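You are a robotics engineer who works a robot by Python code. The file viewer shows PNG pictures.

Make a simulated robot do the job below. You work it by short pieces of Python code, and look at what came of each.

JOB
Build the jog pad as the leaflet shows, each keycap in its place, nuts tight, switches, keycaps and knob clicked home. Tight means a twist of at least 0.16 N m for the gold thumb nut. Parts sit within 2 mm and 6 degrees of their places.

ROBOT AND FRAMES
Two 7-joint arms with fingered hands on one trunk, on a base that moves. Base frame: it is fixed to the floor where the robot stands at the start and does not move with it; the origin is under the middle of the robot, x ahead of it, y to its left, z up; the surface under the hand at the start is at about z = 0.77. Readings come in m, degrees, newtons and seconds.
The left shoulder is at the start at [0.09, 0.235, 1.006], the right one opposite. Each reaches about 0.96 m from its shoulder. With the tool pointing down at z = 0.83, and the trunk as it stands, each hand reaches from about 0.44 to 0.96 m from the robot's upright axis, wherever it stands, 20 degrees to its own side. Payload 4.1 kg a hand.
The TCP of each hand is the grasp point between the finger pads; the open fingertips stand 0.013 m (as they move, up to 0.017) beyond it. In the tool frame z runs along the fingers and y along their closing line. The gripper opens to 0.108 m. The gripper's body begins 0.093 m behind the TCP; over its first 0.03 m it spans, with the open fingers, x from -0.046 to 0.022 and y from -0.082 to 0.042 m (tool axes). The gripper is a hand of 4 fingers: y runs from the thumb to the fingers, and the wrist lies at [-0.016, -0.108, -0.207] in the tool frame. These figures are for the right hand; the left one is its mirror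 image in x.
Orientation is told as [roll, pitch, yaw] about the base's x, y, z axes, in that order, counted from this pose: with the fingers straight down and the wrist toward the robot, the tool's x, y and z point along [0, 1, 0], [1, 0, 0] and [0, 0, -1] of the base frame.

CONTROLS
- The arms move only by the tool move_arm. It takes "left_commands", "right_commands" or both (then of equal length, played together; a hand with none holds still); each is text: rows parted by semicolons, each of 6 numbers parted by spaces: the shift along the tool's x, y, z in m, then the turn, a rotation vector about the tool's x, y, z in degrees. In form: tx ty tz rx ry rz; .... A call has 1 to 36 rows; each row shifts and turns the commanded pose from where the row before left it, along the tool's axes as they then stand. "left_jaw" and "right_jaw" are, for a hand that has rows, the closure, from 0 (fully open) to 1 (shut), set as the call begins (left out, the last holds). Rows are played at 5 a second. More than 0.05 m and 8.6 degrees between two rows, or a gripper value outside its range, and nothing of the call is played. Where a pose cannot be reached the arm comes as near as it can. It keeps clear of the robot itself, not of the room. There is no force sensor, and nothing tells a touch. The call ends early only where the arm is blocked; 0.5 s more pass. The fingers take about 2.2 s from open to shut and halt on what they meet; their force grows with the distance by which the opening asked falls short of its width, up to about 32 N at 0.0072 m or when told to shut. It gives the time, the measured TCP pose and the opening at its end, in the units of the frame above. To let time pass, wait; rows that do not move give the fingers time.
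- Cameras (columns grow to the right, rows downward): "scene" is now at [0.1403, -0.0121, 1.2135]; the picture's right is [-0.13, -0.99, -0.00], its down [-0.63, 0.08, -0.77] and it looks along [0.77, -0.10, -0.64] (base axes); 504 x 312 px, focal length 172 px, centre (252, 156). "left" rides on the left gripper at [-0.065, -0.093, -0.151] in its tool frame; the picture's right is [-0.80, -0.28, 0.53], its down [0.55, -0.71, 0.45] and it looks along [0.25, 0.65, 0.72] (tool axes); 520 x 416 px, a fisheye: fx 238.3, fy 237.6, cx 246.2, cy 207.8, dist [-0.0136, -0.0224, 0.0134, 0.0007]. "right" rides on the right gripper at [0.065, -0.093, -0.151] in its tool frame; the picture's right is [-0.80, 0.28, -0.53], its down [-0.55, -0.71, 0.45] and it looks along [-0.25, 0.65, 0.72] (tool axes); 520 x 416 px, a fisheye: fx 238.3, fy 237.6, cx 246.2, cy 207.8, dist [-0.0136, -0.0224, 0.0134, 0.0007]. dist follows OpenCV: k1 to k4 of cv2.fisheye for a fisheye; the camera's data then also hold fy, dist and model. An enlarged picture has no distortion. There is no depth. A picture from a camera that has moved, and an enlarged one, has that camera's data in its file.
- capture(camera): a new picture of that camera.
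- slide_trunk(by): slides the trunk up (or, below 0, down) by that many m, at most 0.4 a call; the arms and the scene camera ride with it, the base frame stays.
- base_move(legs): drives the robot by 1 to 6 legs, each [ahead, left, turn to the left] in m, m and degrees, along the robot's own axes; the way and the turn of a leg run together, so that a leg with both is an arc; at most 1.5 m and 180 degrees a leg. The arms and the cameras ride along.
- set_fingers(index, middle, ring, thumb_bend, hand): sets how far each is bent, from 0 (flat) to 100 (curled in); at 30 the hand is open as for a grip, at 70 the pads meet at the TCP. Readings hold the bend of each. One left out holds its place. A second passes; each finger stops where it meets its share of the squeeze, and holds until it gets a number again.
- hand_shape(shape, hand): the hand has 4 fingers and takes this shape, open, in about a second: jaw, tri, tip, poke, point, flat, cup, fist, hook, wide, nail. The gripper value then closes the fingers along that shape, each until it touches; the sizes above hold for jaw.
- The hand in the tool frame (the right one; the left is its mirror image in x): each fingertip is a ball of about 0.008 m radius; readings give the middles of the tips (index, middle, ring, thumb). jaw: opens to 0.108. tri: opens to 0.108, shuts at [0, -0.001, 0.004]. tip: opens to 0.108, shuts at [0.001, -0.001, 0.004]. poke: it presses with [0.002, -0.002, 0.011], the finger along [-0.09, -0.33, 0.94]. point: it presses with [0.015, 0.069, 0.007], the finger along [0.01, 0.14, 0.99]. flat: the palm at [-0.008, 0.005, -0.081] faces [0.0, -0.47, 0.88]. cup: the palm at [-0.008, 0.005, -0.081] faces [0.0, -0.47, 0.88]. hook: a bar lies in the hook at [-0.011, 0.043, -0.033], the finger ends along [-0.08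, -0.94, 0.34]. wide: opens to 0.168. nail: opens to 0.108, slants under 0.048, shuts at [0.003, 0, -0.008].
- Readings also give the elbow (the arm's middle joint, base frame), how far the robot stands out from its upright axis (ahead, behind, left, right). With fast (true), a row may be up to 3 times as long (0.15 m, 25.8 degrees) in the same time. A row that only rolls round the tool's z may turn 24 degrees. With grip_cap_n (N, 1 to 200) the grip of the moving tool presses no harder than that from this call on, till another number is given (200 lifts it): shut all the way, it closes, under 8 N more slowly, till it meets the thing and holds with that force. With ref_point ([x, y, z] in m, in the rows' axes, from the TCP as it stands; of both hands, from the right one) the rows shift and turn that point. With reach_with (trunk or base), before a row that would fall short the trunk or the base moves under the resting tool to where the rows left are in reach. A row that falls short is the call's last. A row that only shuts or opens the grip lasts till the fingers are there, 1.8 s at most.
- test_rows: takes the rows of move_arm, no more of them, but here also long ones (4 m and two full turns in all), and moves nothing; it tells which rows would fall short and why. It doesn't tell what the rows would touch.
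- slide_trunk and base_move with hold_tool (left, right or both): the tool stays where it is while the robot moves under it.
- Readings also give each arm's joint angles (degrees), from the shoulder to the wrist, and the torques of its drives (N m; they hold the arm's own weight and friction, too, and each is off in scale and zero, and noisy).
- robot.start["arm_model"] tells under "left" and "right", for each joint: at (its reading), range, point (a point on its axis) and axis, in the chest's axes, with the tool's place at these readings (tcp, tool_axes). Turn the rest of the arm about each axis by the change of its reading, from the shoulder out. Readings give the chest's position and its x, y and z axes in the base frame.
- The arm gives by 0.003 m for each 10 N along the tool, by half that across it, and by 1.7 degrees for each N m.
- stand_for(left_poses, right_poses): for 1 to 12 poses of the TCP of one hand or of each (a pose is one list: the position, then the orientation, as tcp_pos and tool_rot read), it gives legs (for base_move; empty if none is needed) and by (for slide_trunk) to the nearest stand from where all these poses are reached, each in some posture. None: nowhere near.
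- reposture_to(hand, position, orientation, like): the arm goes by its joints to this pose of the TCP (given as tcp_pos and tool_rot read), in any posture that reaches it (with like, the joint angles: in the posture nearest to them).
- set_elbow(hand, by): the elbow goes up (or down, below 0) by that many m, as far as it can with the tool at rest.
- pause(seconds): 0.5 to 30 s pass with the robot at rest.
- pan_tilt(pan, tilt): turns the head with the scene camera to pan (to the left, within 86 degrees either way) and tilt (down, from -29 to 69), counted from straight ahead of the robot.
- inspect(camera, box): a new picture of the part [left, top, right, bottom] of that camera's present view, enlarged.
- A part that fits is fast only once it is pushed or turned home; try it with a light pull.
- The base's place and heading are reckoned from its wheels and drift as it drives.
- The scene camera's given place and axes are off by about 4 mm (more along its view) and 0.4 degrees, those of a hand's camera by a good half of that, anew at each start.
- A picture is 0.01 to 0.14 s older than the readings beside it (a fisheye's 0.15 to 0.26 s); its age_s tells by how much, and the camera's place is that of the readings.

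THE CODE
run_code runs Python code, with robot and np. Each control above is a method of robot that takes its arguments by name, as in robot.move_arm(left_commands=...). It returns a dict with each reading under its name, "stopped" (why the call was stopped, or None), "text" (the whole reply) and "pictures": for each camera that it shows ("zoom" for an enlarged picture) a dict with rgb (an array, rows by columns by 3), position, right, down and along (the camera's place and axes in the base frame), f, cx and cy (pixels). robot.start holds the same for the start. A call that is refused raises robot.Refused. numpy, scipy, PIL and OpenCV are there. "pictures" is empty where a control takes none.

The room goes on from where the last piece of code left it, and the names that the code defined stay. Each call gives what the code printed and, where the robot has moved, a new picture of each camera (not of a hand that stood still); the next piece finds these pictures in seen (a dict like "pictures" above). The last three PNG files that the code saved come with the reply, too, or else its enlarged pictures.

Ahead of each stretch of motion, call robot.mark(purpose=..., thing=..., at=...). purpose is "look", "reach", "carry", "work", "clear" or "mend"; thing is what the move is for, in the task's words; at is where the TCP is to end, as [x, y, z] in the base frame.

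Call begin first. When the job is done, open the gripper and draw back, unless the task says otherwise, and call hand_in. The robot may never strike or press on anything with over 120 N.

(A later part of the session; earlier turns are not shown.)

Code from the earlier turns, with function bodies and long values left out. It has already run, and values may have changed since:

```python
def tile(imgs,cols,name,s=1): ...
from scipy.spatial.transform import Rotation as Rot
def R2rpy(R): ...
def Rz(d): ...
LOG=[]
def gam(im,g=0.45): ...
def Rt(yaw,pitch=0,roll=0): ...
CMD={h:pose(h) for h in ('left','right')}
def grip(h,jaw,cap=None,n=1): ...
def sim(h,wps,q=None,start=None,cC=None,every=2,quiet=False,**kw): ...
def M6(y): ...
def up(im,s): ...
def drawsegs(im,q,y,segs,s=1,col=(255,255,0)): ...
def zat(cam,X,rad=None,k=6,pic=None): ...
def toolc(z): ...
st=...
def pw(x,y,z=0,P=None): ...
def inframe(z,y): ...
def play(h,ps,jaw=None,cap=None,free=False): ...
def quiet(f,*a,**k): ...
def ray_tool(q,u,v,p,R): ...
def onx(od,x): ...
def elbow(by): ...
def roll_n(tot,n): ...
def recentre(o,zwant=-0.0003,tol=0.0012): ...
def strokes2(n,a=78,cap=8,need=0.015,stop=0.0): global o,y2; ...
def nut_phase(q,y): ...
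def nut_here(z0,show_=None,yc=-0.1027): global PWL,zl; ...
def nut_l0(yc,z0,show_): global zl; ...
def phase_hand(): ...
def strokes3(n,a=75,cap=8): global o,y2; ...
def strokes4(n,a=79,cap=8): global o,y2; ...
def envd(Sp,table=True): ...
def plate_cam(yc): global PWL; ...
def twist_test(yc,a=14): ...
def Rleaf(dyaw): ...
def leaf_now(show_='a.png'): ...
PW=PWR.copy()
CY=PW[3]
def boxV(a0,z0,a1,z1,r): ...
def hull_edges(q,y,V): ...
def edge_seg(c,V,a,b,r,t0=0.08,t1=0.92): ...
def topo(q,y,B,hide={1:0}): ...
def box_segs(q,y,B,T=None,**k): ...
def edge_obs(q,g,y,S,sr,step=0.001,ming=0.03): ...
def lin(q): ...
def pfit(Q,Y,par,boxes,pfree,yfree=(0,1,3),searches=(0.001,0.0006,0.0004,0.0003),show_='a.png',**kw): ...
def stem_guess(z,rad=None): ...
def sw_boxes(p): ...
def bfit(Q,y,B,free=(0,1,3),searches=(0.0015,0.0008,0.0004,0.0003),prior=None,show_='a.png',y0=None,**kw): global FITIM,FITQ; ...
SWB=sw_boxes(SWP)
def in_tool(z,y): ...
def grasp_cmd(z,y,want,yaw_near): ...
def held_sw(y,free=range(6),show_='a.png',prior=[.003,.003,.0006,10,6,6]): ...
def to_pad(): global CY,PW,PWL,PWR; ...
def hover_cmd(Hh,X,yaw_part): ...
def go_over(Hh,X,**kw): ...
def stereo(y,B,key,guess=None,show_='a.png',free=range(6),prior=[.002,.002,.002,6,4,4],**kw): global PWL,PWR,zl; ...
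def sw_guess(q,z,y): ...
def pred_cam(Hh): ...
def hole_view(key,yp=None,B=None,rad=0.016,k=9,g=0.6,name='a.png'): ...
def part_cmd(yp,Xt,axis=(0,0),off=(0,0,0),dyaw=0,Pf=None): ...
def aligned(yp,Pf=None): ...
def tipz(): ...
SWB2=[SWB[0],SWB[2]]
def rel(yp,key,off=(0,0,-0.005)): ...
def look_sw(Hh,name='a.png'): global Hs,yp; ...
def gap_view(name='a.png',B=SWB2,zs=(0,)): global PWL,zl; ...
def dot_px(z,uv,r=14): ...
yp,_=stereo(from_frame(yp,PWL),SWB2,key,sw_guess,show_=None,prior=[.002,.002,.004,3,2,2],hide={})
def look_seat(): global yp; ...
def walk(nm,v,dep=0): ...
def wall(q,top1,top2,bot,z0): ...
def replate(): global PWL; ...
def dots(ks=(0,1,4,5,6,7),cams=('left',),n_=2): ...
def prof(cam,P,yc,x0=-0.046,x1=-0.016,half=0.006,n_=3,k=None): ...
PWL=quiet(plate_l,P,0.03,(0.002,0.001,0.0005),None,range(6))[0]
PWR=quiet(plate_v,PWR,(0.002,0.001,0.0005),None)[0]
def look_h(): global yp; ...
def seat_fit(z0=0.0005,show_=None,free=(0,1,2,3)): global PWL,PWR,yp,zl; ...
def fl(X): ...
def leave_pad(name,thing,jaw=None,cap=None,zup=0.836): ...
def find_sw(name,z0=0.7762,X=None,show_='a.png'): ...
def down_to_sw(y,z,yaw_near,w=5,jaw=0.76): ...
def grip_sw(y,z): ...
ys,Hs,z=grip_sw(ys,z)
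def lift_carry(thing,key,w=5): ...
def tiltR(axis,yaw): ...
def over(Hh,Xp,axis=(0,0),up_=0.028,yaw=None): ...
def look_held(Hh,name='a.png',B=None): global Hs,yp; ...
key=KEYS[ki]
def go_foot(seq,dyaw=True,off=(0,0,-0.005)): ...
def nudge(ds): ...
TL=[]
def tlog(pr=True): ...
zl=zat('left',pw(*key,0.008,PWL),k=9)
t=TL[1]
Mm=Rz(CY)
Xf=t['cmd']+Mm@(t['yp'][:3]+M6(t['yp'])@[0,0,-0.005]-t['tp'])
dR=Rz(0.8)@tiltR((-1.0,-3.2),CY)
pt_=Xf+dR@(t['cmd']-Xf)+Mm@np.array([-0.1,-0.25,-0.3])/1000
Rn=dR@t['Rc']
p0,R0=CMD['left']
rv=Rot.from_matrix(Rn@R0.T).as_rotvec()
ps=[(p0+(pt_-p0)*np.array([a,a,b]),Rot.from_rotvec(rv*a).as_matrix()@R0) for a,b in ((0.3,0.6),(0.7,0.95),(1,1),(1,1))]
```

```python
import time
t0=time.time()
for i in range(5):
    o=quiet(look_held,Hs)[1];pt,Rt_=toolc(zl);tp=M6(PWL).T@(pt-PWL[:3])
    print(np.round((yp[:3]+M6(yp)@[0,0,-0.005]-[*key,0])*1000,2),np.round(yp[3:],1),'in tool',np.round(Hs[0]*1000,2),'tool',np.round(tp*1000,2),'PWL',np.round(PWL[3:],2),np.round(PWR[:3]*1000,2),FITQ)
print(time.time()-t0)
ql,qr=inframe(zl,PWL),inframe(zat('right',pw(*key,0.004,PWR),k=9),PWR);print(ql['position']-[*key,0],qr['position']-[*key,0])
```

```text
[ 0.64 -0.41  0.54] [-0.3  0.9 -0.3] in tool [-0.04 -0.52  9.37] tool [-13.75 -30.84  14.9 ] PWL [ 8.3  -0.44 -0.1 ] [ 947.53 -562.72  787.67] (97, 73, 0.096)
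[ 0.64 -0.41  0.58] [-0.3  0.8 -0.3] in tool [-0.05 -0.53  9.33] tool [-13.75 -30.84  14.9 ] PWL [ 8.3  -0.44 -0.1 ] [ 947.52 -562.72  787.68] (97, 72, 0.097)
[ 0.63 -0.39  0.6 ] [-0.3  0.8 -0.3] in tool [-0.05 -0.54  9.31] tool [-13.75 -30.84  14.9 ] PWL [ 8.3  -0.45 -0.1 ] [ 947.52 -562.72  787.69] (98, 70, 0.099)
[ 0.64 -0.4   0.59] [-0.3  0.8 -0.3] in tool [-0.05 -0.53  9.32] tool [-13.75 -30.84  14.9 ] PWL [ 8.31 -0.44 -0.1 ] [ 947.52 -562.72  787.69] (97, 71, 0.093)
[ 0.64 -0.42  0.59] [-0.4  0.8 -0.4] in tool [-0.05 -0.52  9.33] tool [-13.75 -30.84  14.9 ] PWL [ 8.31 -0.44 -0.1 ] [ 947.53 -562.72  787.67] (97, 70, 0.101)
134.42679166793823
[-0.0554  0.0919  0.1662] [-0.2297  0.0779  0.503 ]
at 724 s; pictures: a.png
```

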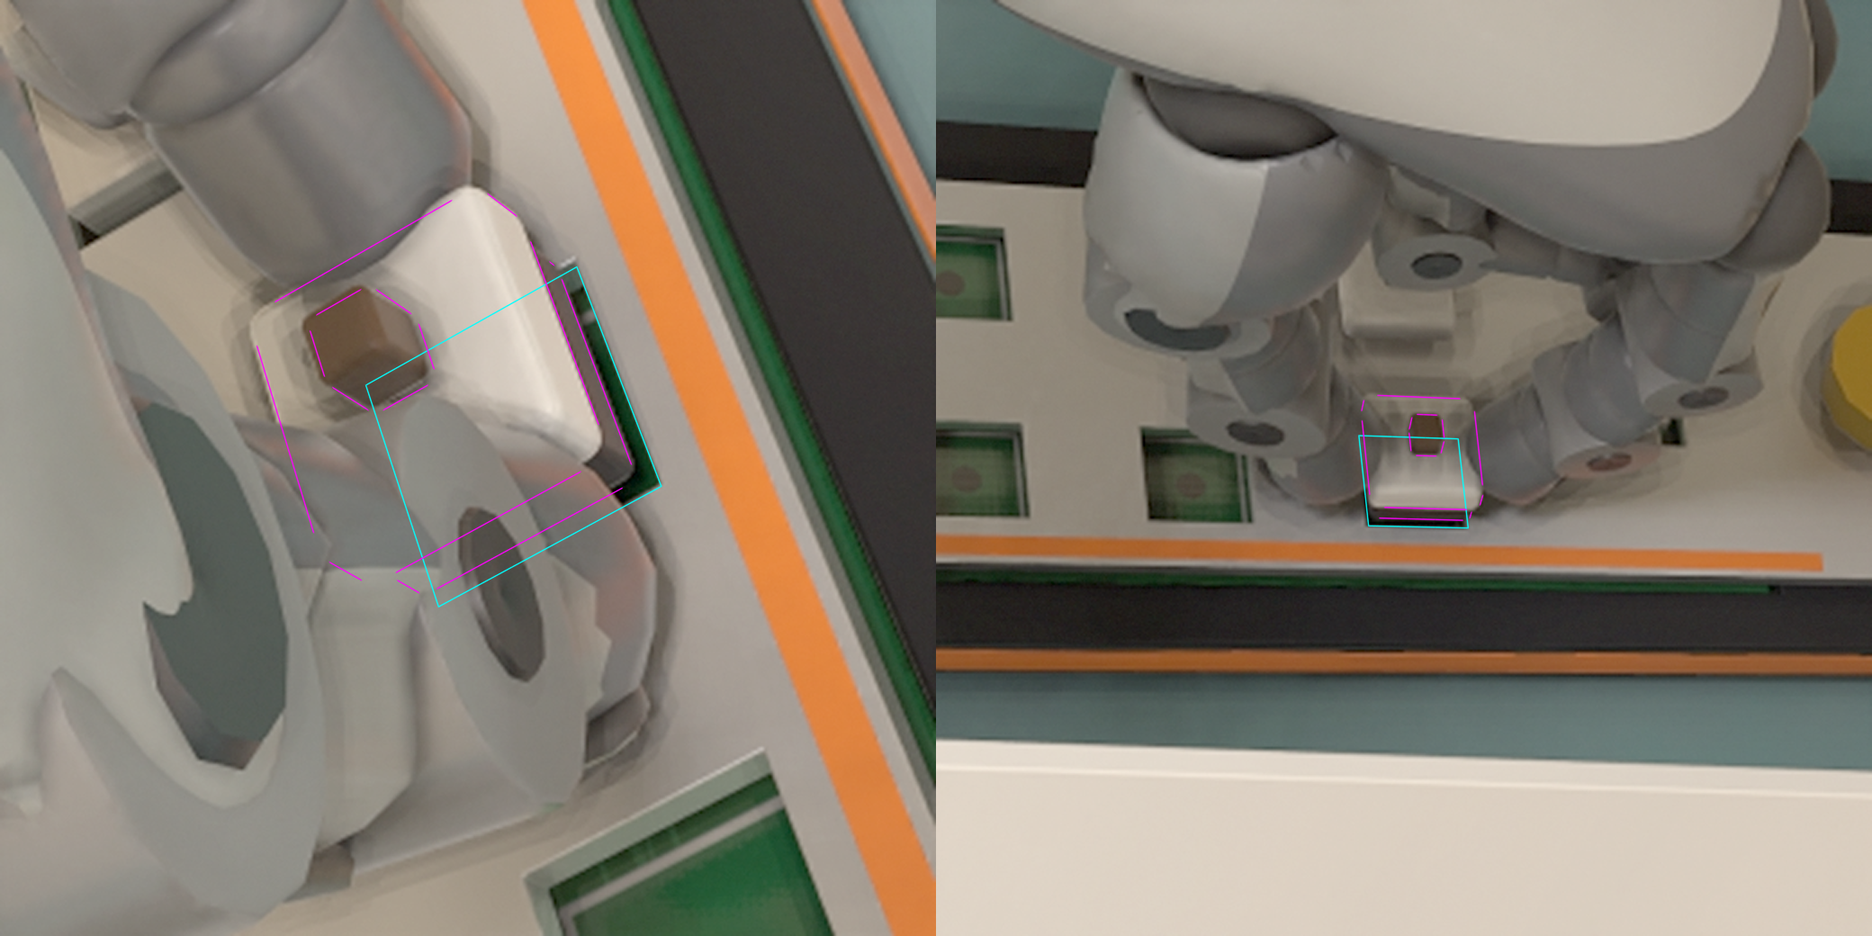

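```python
import datetime
t=TL[-1];Mm=Rz(CY);ft=np.array([0.45,-0.2,1.0])/1000
Xf=t['cmd']+Mm@(np.r_[key,0]+ft-t['tp'])
dR=tiltR((-4.0,-2.5),CY)
pt_=Xf+dR@(t['cmd']-Xf)+Mm@(np.array([0.7,0.7,1.2])/1000-ft);Rn=dR@t['Rc']
p0,R0=CMD['left'];rv=Rot.from_matrix(Rn@R0.T).as_rotvec()
print(np.round(Mm.T@(pt_-p0)*1000,2),R2rpy(Rn));sim('left',[(pt_,Rn)],v=0.01,w=2,quiet=True)
ps=[(p0+(pt_-p0)*a,Rot.from_rotvec(rv*a).as_matrix()@R0) for a in (0.35,0.7,1,1)]
play('left',ps)
Hs=(np.array([-0.0002,-0.0008,0.0088]),Hs[1])
look_held(Hs);tlog()
```

```text
[-0.72  0.3   0.18] [  1.487    1.9971 -80.688 ]
rows 5 worst (0.054, 'back', 1, 0) end [  72   56 -100   92   57  -25   40] 
t 725.0 stopped None base [0.2739, -0.2372, -46.6] chest [0.2781, -0.2374, 1.1996]
left [0.9369, -0.596, 0.8018] vu [ 0.3863 -0.6387  0.8018] [1.5, 1.8, -80.6] w 0.0113 q [71.4, 56.5, -99.2, 92.7, 56.0, -25.2, 40.7]
  rows 4 err mm [-0.4 -1.8 -0.1] deg [-0.19 -0.04  0.09] [65.0, 100.0, 100.0, 67.0]
058] n 175 inl 175 med 0.021 |    ] n 286 inl 254 med 0.089
bfit [-0.0153 -0.0294  0.0068 -0.1007 -2.6732  2.4277] (94, 73, 0.051)
  rel key mm [-0.32  0.56  6.81] yaw -0.1 axis [-2.7 -2.4] | in tool [-0.3 -0.8  8.7] | mono [-0.3   0.43  6.72]
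  foot rel key [-0.09  0.77  1.82]
  F [-0.2 -0.5 -0.6] tips [[-16.8, -45.0, 10.6], [-15.5, -16.2, 12.9]]
  tool in plate [-15.2  -30.57  15.45] cmd [-14.68 -30.13  13.89] diff [-0.51 -0.44  1.56] PWL [ 2.11 -0.66 -1.26] [ 8.33 -0.49 -0.11]
at 725 s; pictures: scene, left, a.png
```

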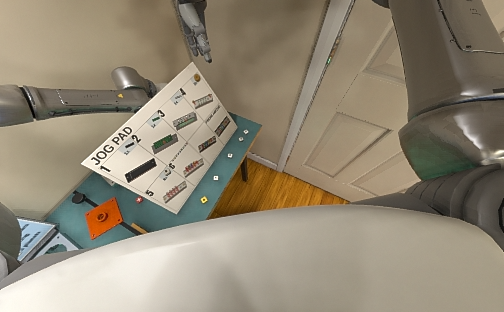

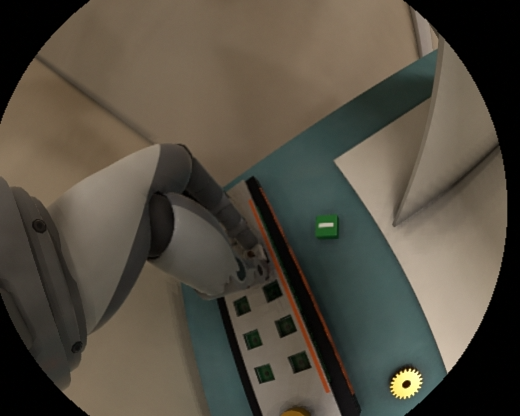

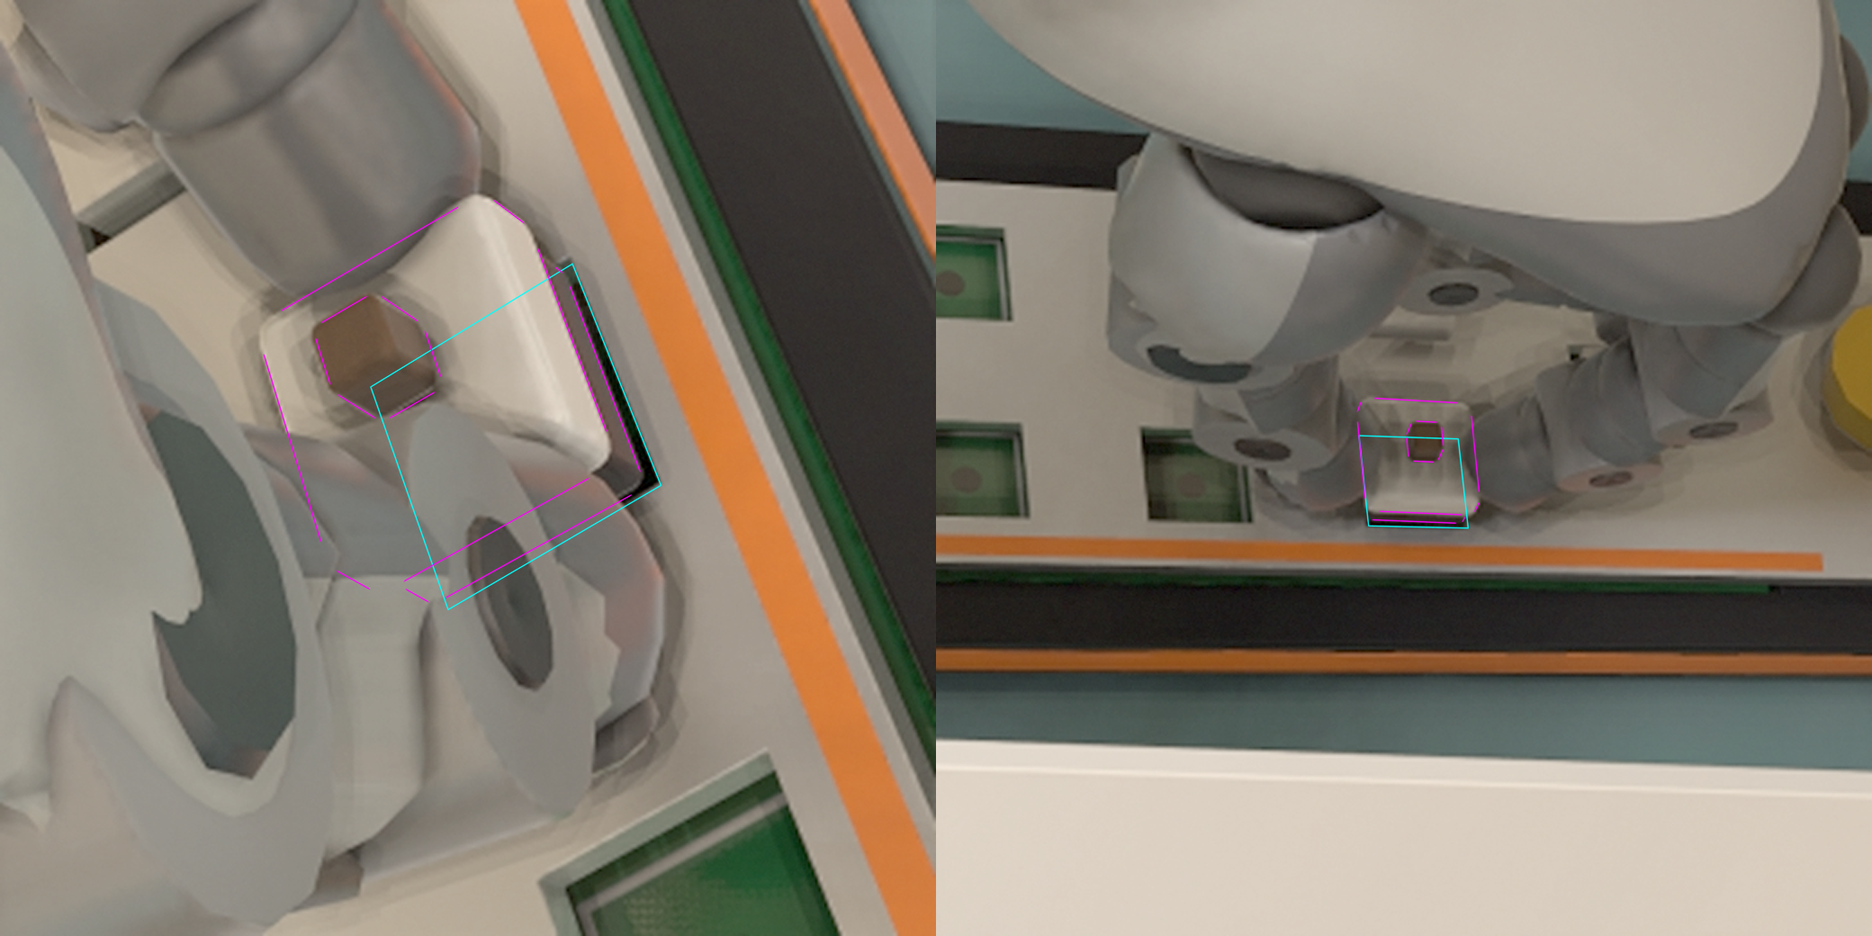

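```python
nudge([(0.7,0,-0.8),(0.9,0,-1.6),(0.8,-0.1,-2.3),(0.3,-0.5,-2.6),(-0.2,-1.0,-2.8),(-0.6,-1.5,-3.0),(-0.8,-1.7,-3.3),(-0.3,-1.2,-3.7),(0,-0.9,-3.9)])
look_held(Hs);tlog()
```

```text
t 727.3 stopped None base [0.2739, -0.2372, -46.6] chest [0.2777, -0.2371, 1.1997]
left [0.9382, -0.5942, 0.7991] vu [ 0.3878 -0.637   0.7991] [1.6, 1.8, -80.5] w 0.0135 q [71.0, 56.2, -99.0, 92.2, 55.8, -25.0, 40.7]
  rows 9 err mm [0.7 0.9 1.1] deg [-0.18 -0.14  0.18] [66.0, 100.0, 100.0, 66.0]
0864] n 173 inl 173 med 0.02 |    ] n 298 inl 251 med 0.095
bfit [-0.0153 -0.0303  0.0049 -0.4149 -1.443   0.4467] (97, 74, 0.06)
  rel key mm [-0.27 -0.33  4.86] yaw -0.4 axis [-1.4 -0.4] | in tool [-0.4 -1.2  8.4] | mono [-0.15 -0.09  4.58]
  foot rel key [-0.15 -0.3  -0.13]
  F [-1.  -0.5  4.1] tips [[-16.1, -44.4, 8.8], [-15.4, -17.5, 10.6]]
  tool in plate [-15.04 -31.85  13.22] cmd [-14.65 -31.04   9.99] diff [-0.39 -0.81  3.23] PWL [ 0.76  0.65 -0.78] [ 8.37 -0.39 -0.09]
at 727 s; pictures: scene, a.png
```

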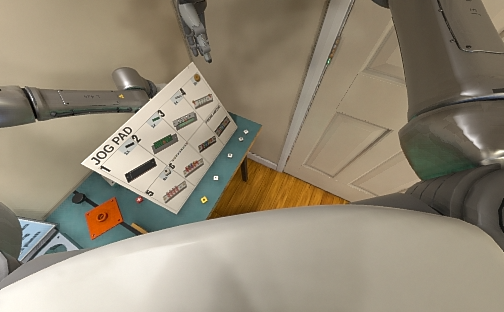

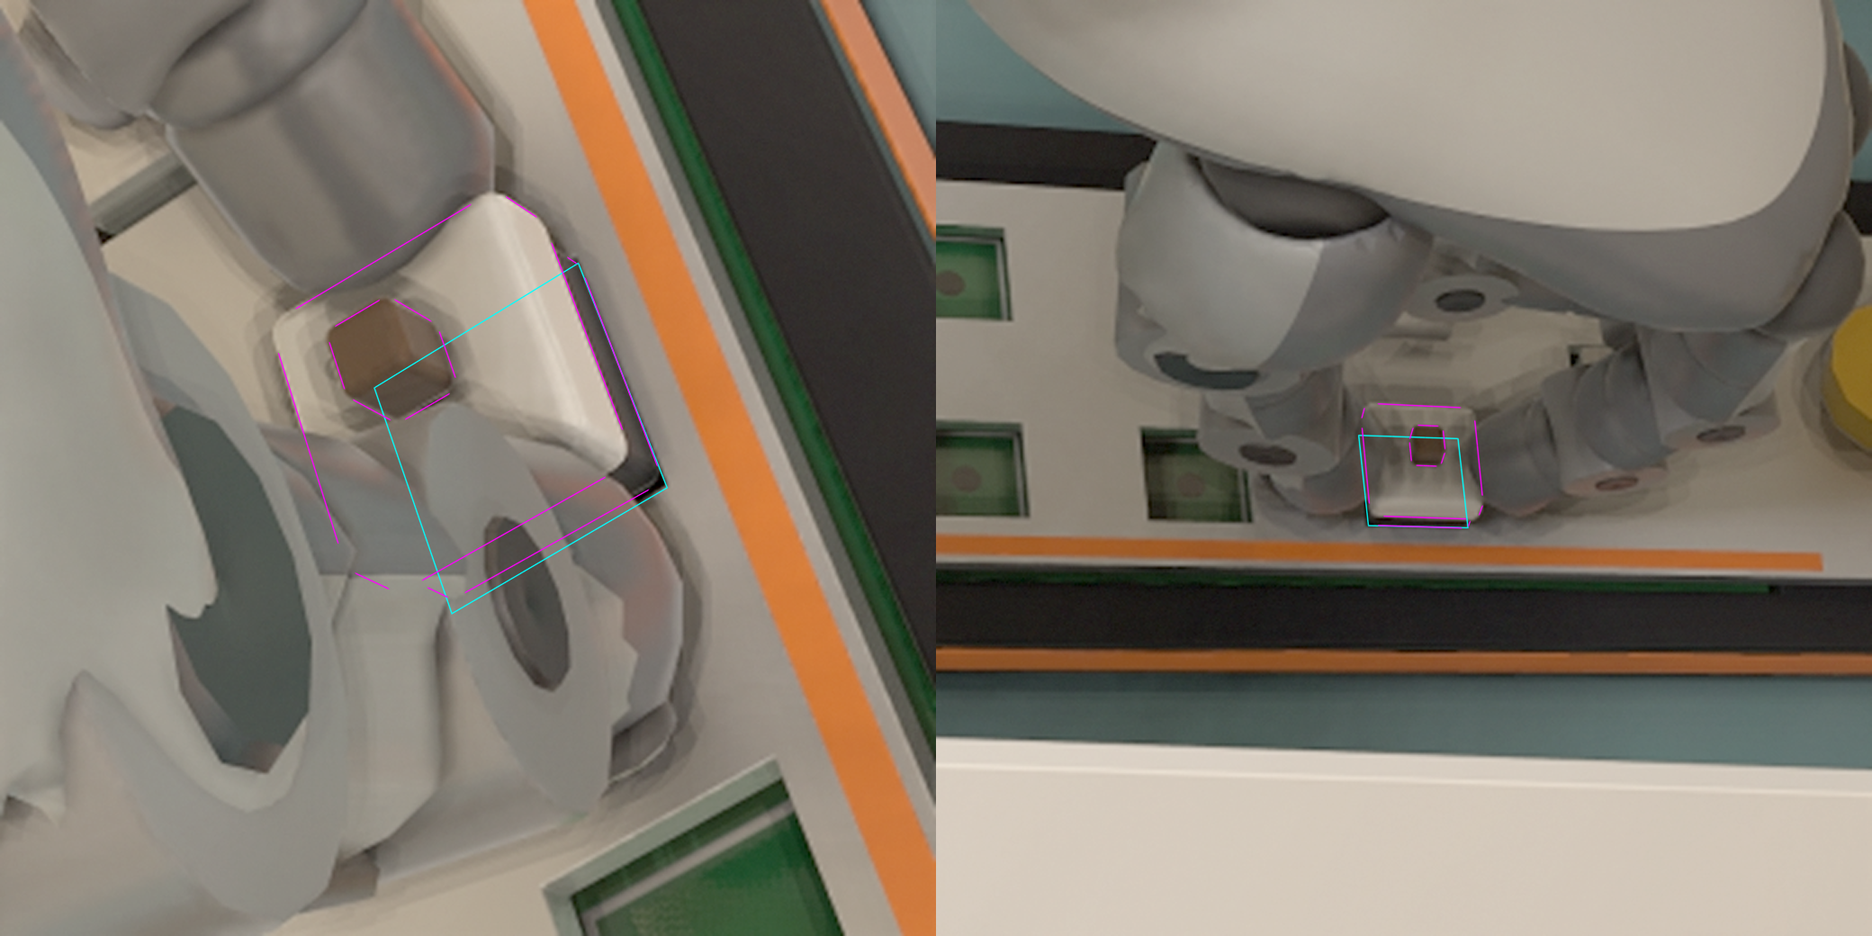

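```python
z=zat('left',pw(key[0]-0.007,key[1],0.0,PWL),k=18);q=inframe(z,PWL);a=up(gam(z['rgb'],0.5),2);b=a.copy();h=0.0071
S=[((key[0]+a_*h,key[1]+b_*h,0),(key[0]+c*h,key[1]+d*h,0),1) for a_,b_,c,d in ((1,1,1,-1),(1,-1,-1,-1),(-1,-1,-1,1),(-1,1,1,1))]
drawsegs(b,q,np.zeros(6),S,2,(0,255,255));drawsegs(b,q,yp,box_segs(q,yp,SWB,hide={1:0}),2,(255,0,255));tile([a,b],2,'a.png',0.9)
```

```text
at 727 s; pictures: a.png
```

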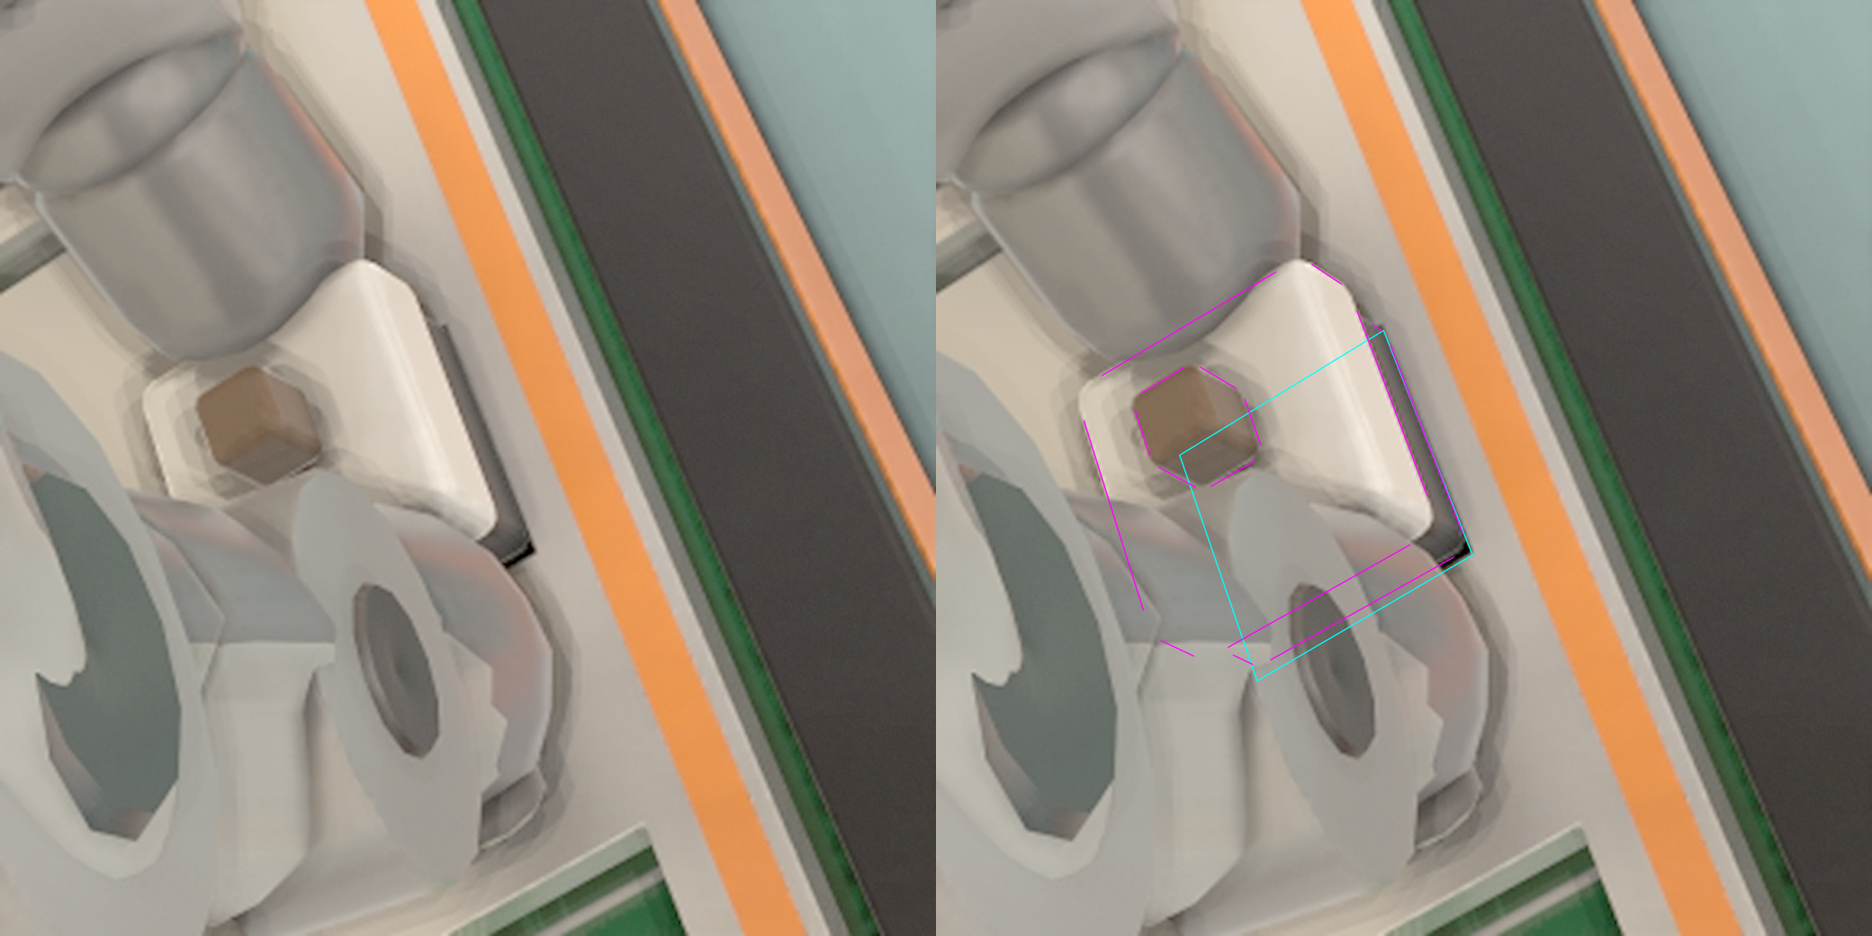

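```python
def turn_foot(lean,shift,fr=(0.4,0.75,1,1),dyaw=0,off=(0,0,-0.005)):
    t=TL[-1];Mm=Rz(CY);p0,R0=CMD['left'];Xf=p0+Mm@(t['yp'][:3]+M6(t['yp'])@off-t['tp']);dR=Rz(dyaw)@tiltR(lean,CY);rv=Rot.from_matrix(dR).as_rotvec()
    ps=[]
    for a in fr: D=Rot.from_rotvec(rv*a).as_matrix();ps.append((Xf+D@(p0-Xf)+Mm@np.array(shift)*a/1000,D@R0))
    return play('left',ps)
turn_foot((1.7,2.5),(0.1,-0.15,-1.0))
look_held(Hs);tlog()
```

```text
t 728.6 stopped None base [0.2738, -0.2372, -46.6] chest [0.2771, -0.236, 1.1988]
left [0.9393, -0.5951, 0.8006] vu [ 0.3888 -0.6381  0.8006] [-0.3, -0.4, -80.6] w 0.0134 q [69.7, 57.1, -98.2, 92.1, 55.9, -22.1, 40.3]
  rows 4 err mm [ 1.4 -0.5  3.6] deg [0.07 0.06 0.11] [65.0, 100.0, 100.0, 66.0]
342] n 172 inl 172 med 0.028 |    ] n 309 inl 268 med 0.093
bfit [-0.015  -0.0299  0.0046 -0.1383 -0.0593  0.4728] (99, 76, 0.061)
  rel key mm [0.04 0.12 4.59] yaw -0.1 axis [-0.1 -0.5] | in tool [-0.4 -0.9  8.4] | mono [-0.12  0.76  5.06]
  foot rel key [ 0.04  0.16 -0.4 ]
  F [-0.3 -0.4  5.1] tips [[-14.9, -45.5, 8.4], [-14.9, -16.5, 9.8]]
  tool in plate [-14.45 -30.79  12.94] cmd [-14.16 -30.6    9.04] diff [-0.29 -0.19  3.91] PWL [-0.3   1.08 -1.18] [ 8.34 -0.42 -0.13]
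at 729 s; pictures: scene, a.png
```

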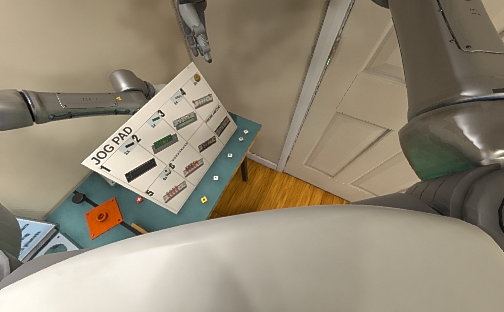

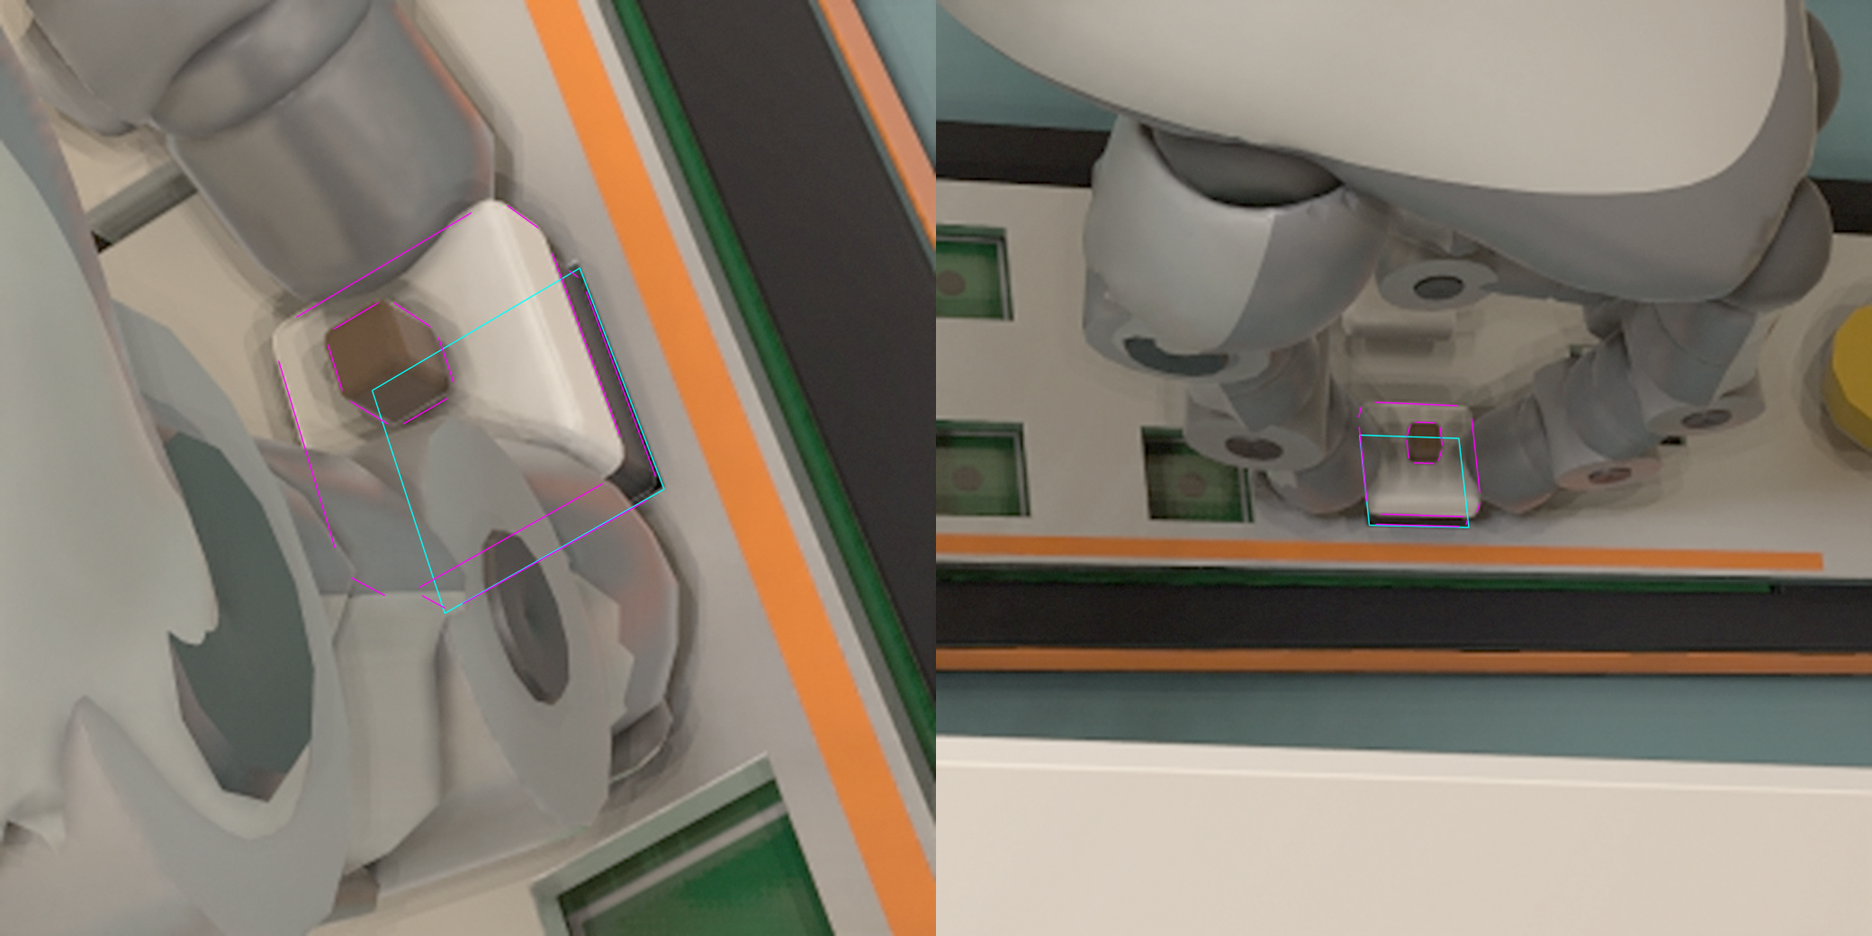

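```python
grip('left',0.82,5)
H_=look_seat();hole_view(key,yp,SWB2)
```

```text
t 729.7 stopped None base [0.2739, -0.2372, -46.6] chest [0.2774, -0.2364, 1.1987]
left [0.9389, -0.5949, 0.7986] vu [ 0.3884 -0.6378  0.7986] [-0.3, -0.5, -80.6] w 0.0201 q [69.6, 57.0, -98.1, 92.0, 55.7, -22.1, 40.4]
   [64.0, 100.0, 100.0, 63.0] [[-0.0004, 0.0159, 0.0033], [0.0093, -0.003, -0.0623], [0.0277, -0.0059, -0.0687], [-0.0004, -0.0156, 0.0024]]
1429] n 173 inl 173 med 0.02 |    ] n 301 inl 265 med 0.094
bfit [ -0.0151  -0.0299   0.0028 -89.6683   0.7199   1.1201] (111, 91, 0.053)
  rel key mm [-0.12  0.1   2.83] yaw 0.3 axis [-1.1 -0.7] | in tool [-0.5 -1.6  9.5] | mono [ 0.06 -0.09  2.54]
  tips [[-14.7, -47.4, 9.1], [-15.2, -15.9, 9.9]] F [-0.2 -1.8  3.2]
at 730 s; pictures: scene, left, a.png
```

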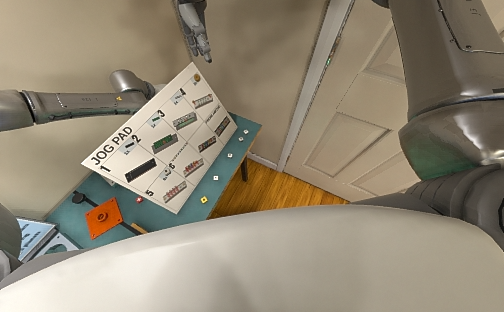

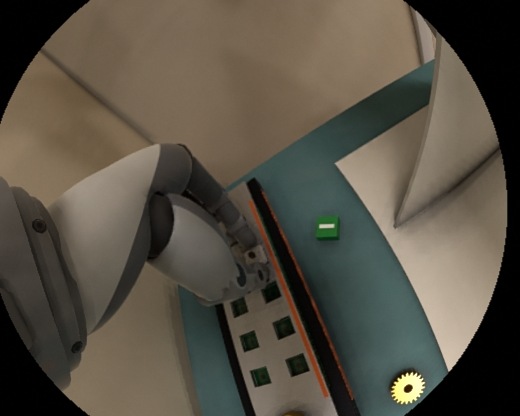

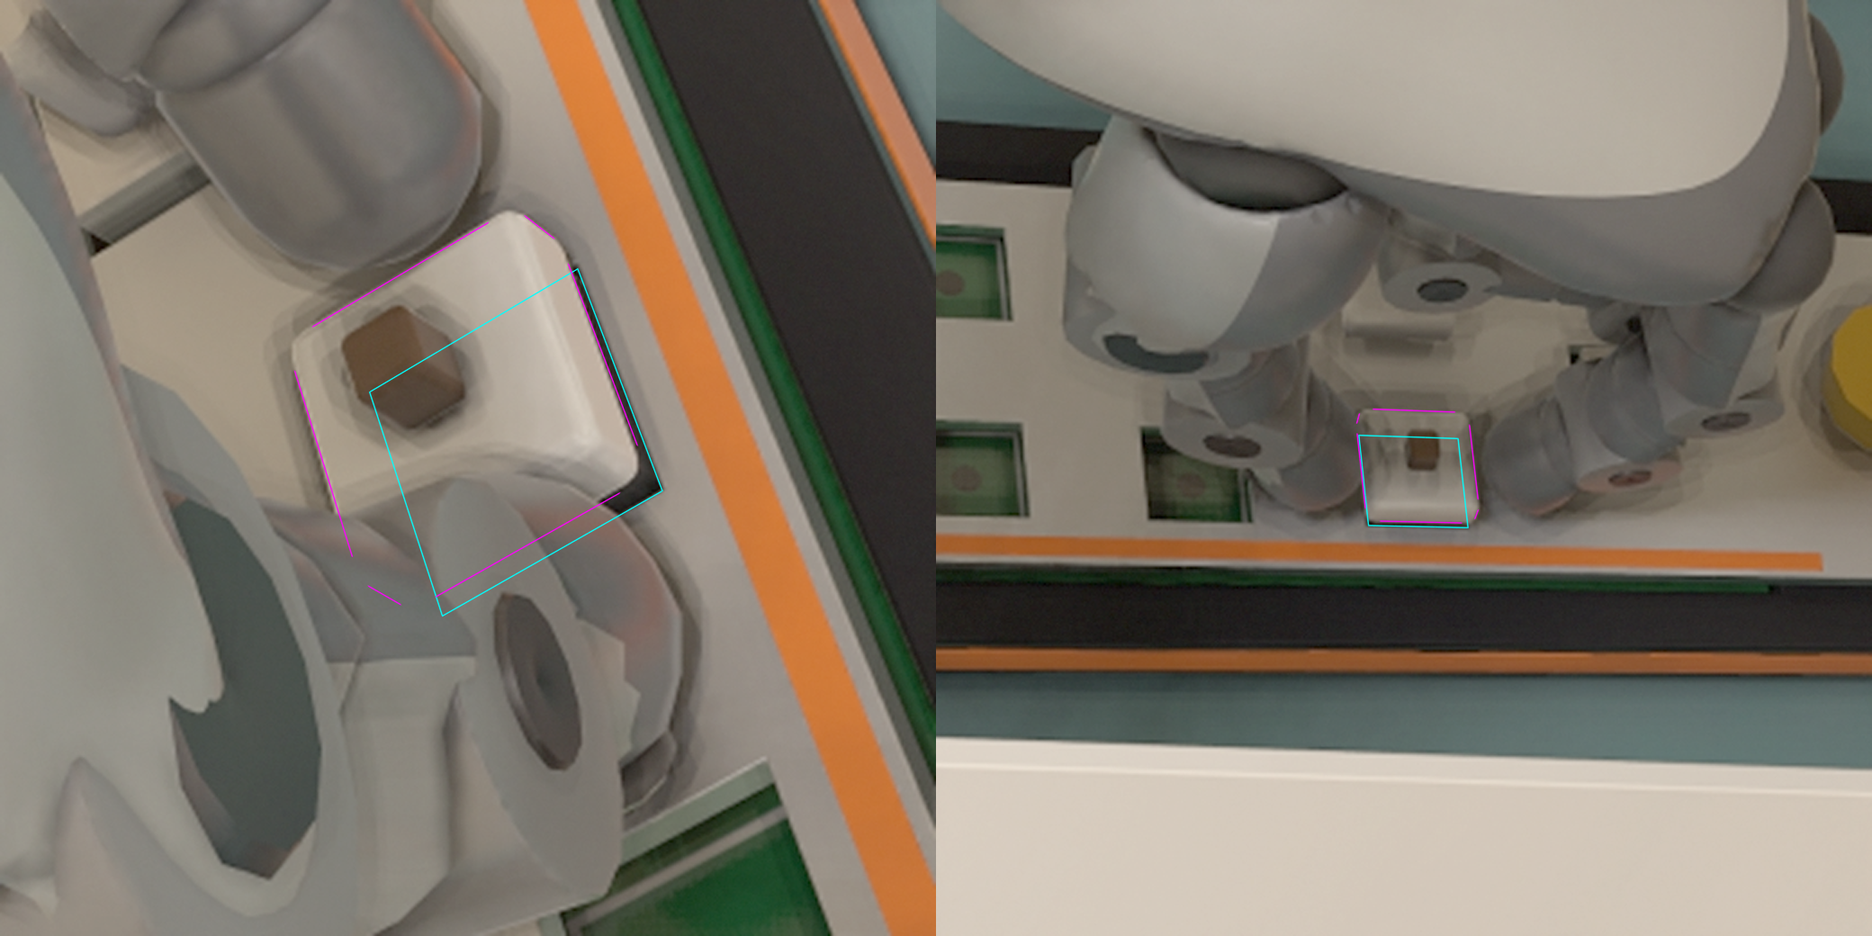

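```python
def cmd_at(tp,diff=(-0.4,-0.3,1.3)):
    """command position that brings the TCP to tp (mm, plate frame)"""
    return PW[:3]+Rz(CY)@(np.array(tp,float)-diff)/1000
K=np.r_[key,0]*1000;Rv=Rt(CY-90)
robot.mark(purpose='work',thing='switch',at=fl(cmd_at(K+[1,6.5,15])))
play('left',[(cmd_at(K+d),Rv) for d in ([0.5,0.6,15],[0.5,0.6,22],[0.5,1,29],[0.7,2.5,31])])
play('left',[(cmd_at(K+d),Rv) for d in ([1,5,31],[1,6.5,30],[1,6.5,27])],jaw=1.0,cap=200)
print(st['left_fingertips']);REF=[LOG[-1]]
H_=look_seat();hole_view(key,yp,SWB2);tlog()
```

```text
t 731.2 stopped None base [0.2739, -0.2372, -46.6] chest [0.2781, -0.2371, 1.1996]
left [0.9375, -0.5912, 0.8162] vu [ 0.3874 -0.634   0.8162] [0.1, -0.1, -81.5] w 0.0164 q [71.8, 58.7, -98.8, 94.4, 57.6, -23.1, 38.9]
  rows 4 err mm [-0.2 -0.  -1.5] deg [-0.08 -0.11  0.05] [62.0, 95.0, 95.0, 64.0]
t 732.3 stopped None base [0.2739, -0.2372, -46.6] chest [0.278, -0.2372, 1.1996]
left [0.9385, -0.5887, 0.8133] vu [ 0.3886 -0.6316  0.8133] [0.1, 0.0, -81.5] w 0.0 q [71.2, 58.9, -98.6, 94.6, 57.0, -23.0, 39.1]
  rows 3 err mm [ 1.1 -1.5 -0.4] deg [ 0.01 -0.1   0.05] [70.0, 94.0, 96.0, 70.0]
[[-0.0037, 0.0021, 0.004], [0.0092, -0.0045, -0.0536], [0.0271, -0.0083, -0.0606], [-0.001, -0.0077, 0.0031]]
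1101] n 180 inl 180 med 0.02 |    ] n 293 inl 260 med 0.099
bfit [ -0.0175  -0.0287  -0.0024 -91.6758  -4.8324 -12.7882] (56, 36, 0.033)
  rel key mm [-2.46  1.29 -2.42] yaw -1.7 axis [12.8  4.3] | in tool [-4.   4.7 29.5] | mono [-2.79  2.11 -0.34]
  tips [[-17.1, -26.2, 23.1], [-14.4, -16.4, 24.0]] F [0. 0. 0.]
  tool in plate [-13.35 -24.11  27.12] cmd [-13.6 -23.2  25.7] diff [ 0.25 -0.91  1.42] PWL [ 0.64 -0.52 -1.39] [ 8.44 -0.33 -0.11]
at 733 s; pictures: scene, left, a.png
```

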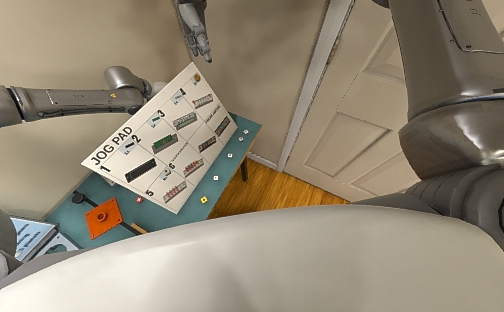

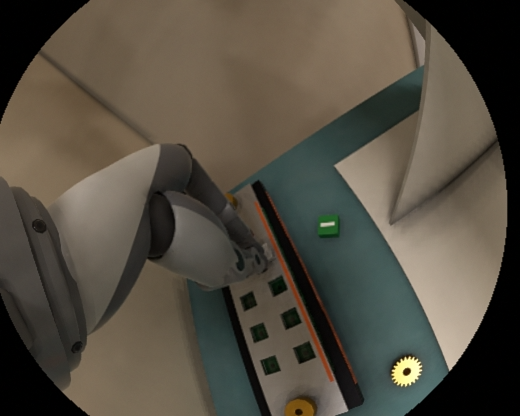

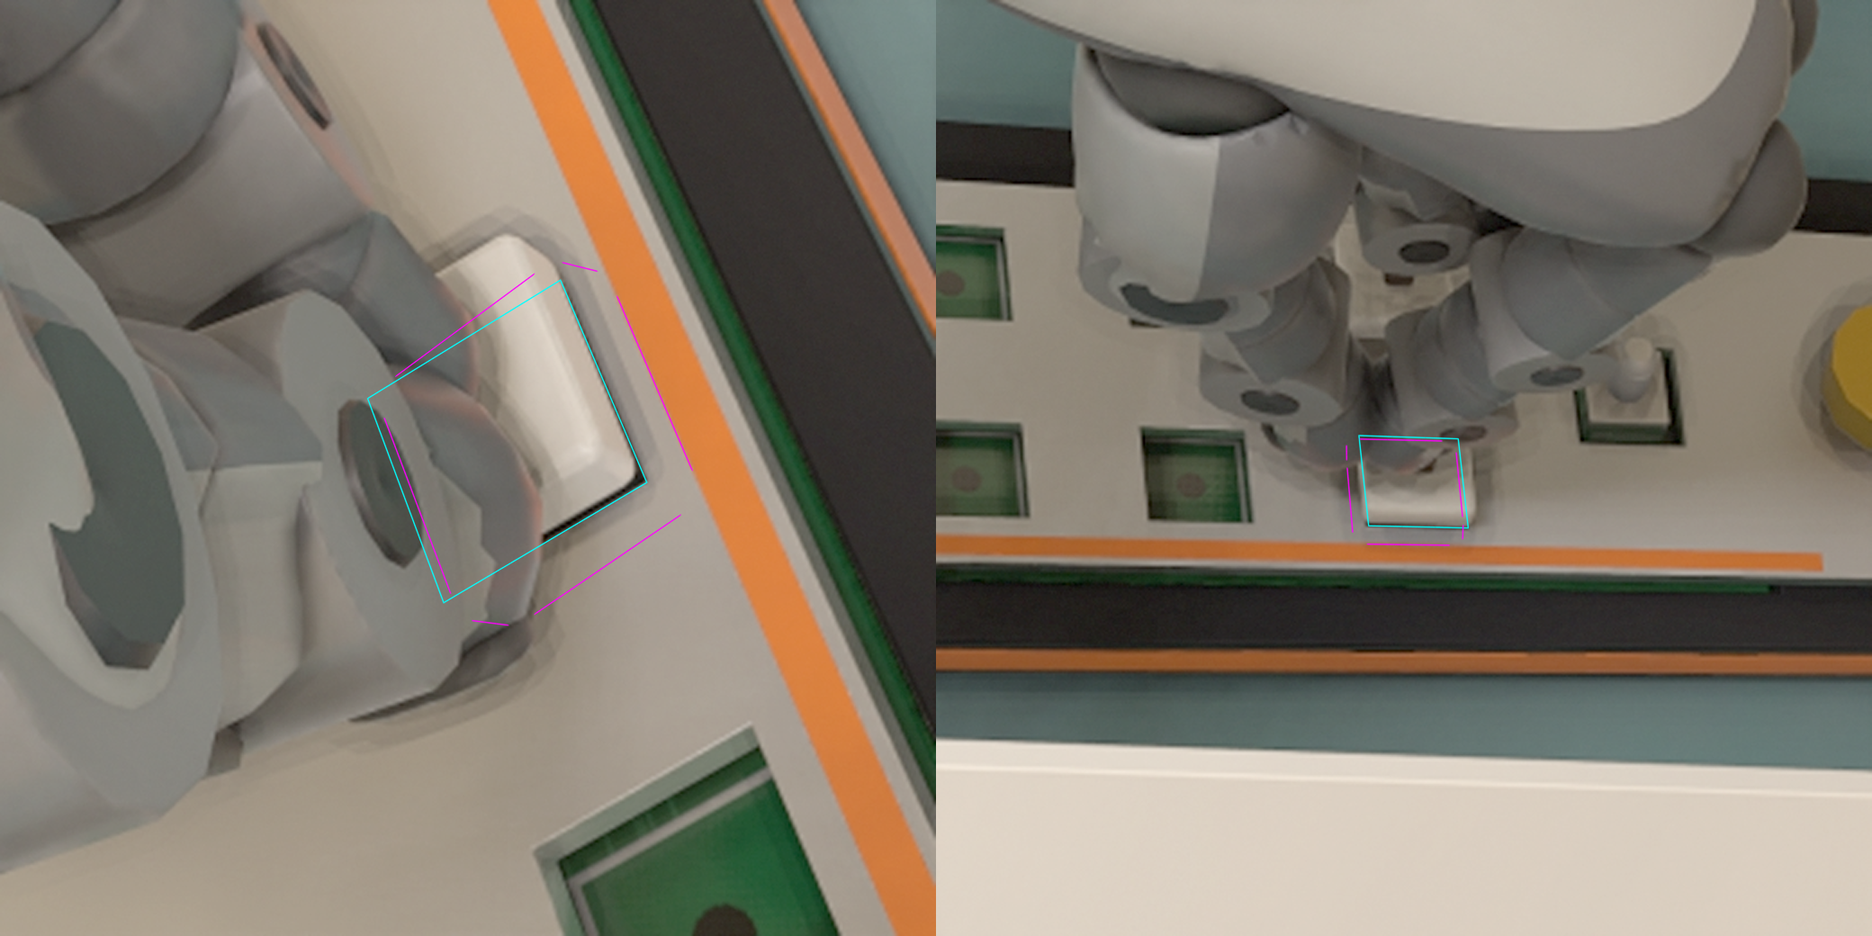

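```python
nudge([(1.8,-3.4,-0.5),(2.1,-4,-3),(2.1,-4,-6),(2.1,-4,-9),(2.1,-4,-12),(2.1,-4,-13)])
seat_fit(show_='a.png');tlog();print(st['left_fingertips'])
```

```text
t 734.4 stopped None base [0.2739, -0.2372, -46.6] chest [0.276, -0.2374, 1.1996]
left [0.9405, -0.5922, 0.8073] vu [ 0.3903 -0.6353  0.8073] [0.1, -0.3, -81.6] w 0.0 q [70.9, 57.8, -98.8, 92.6, 58.2, -22.0, 37.9]
  rows 6 err mm [ 0.4 -1.4  6.6] deg [-0.28 -0.14 -0.05] [70.0, 100.0, 100.0, 71.0]
  seat [-0.05  0.2   1.12] [-90.5   0.    0. ] (61, 41, 0.056) tip [-13.9, -31.4, 17.5] F [ 1.4  2.1 15. ]
  tool in plate [-11.62 -28.65  21.24] cmd [-11.43 -27.23  12.72] diff [-0.2  -1.42  8.52] PWL [ 0.56  0.62 -1.42] [ 8.46 -0.31 -0.14]
[[-0.0023, 0.0027, 0.0038], [0.0089, -0.0029, -0.064], [0.0272, -0.0044, -0.0714], [-0.0016, -0.0054, 0.0034]]
at 738 s; pictures: scene, left, a.png
```

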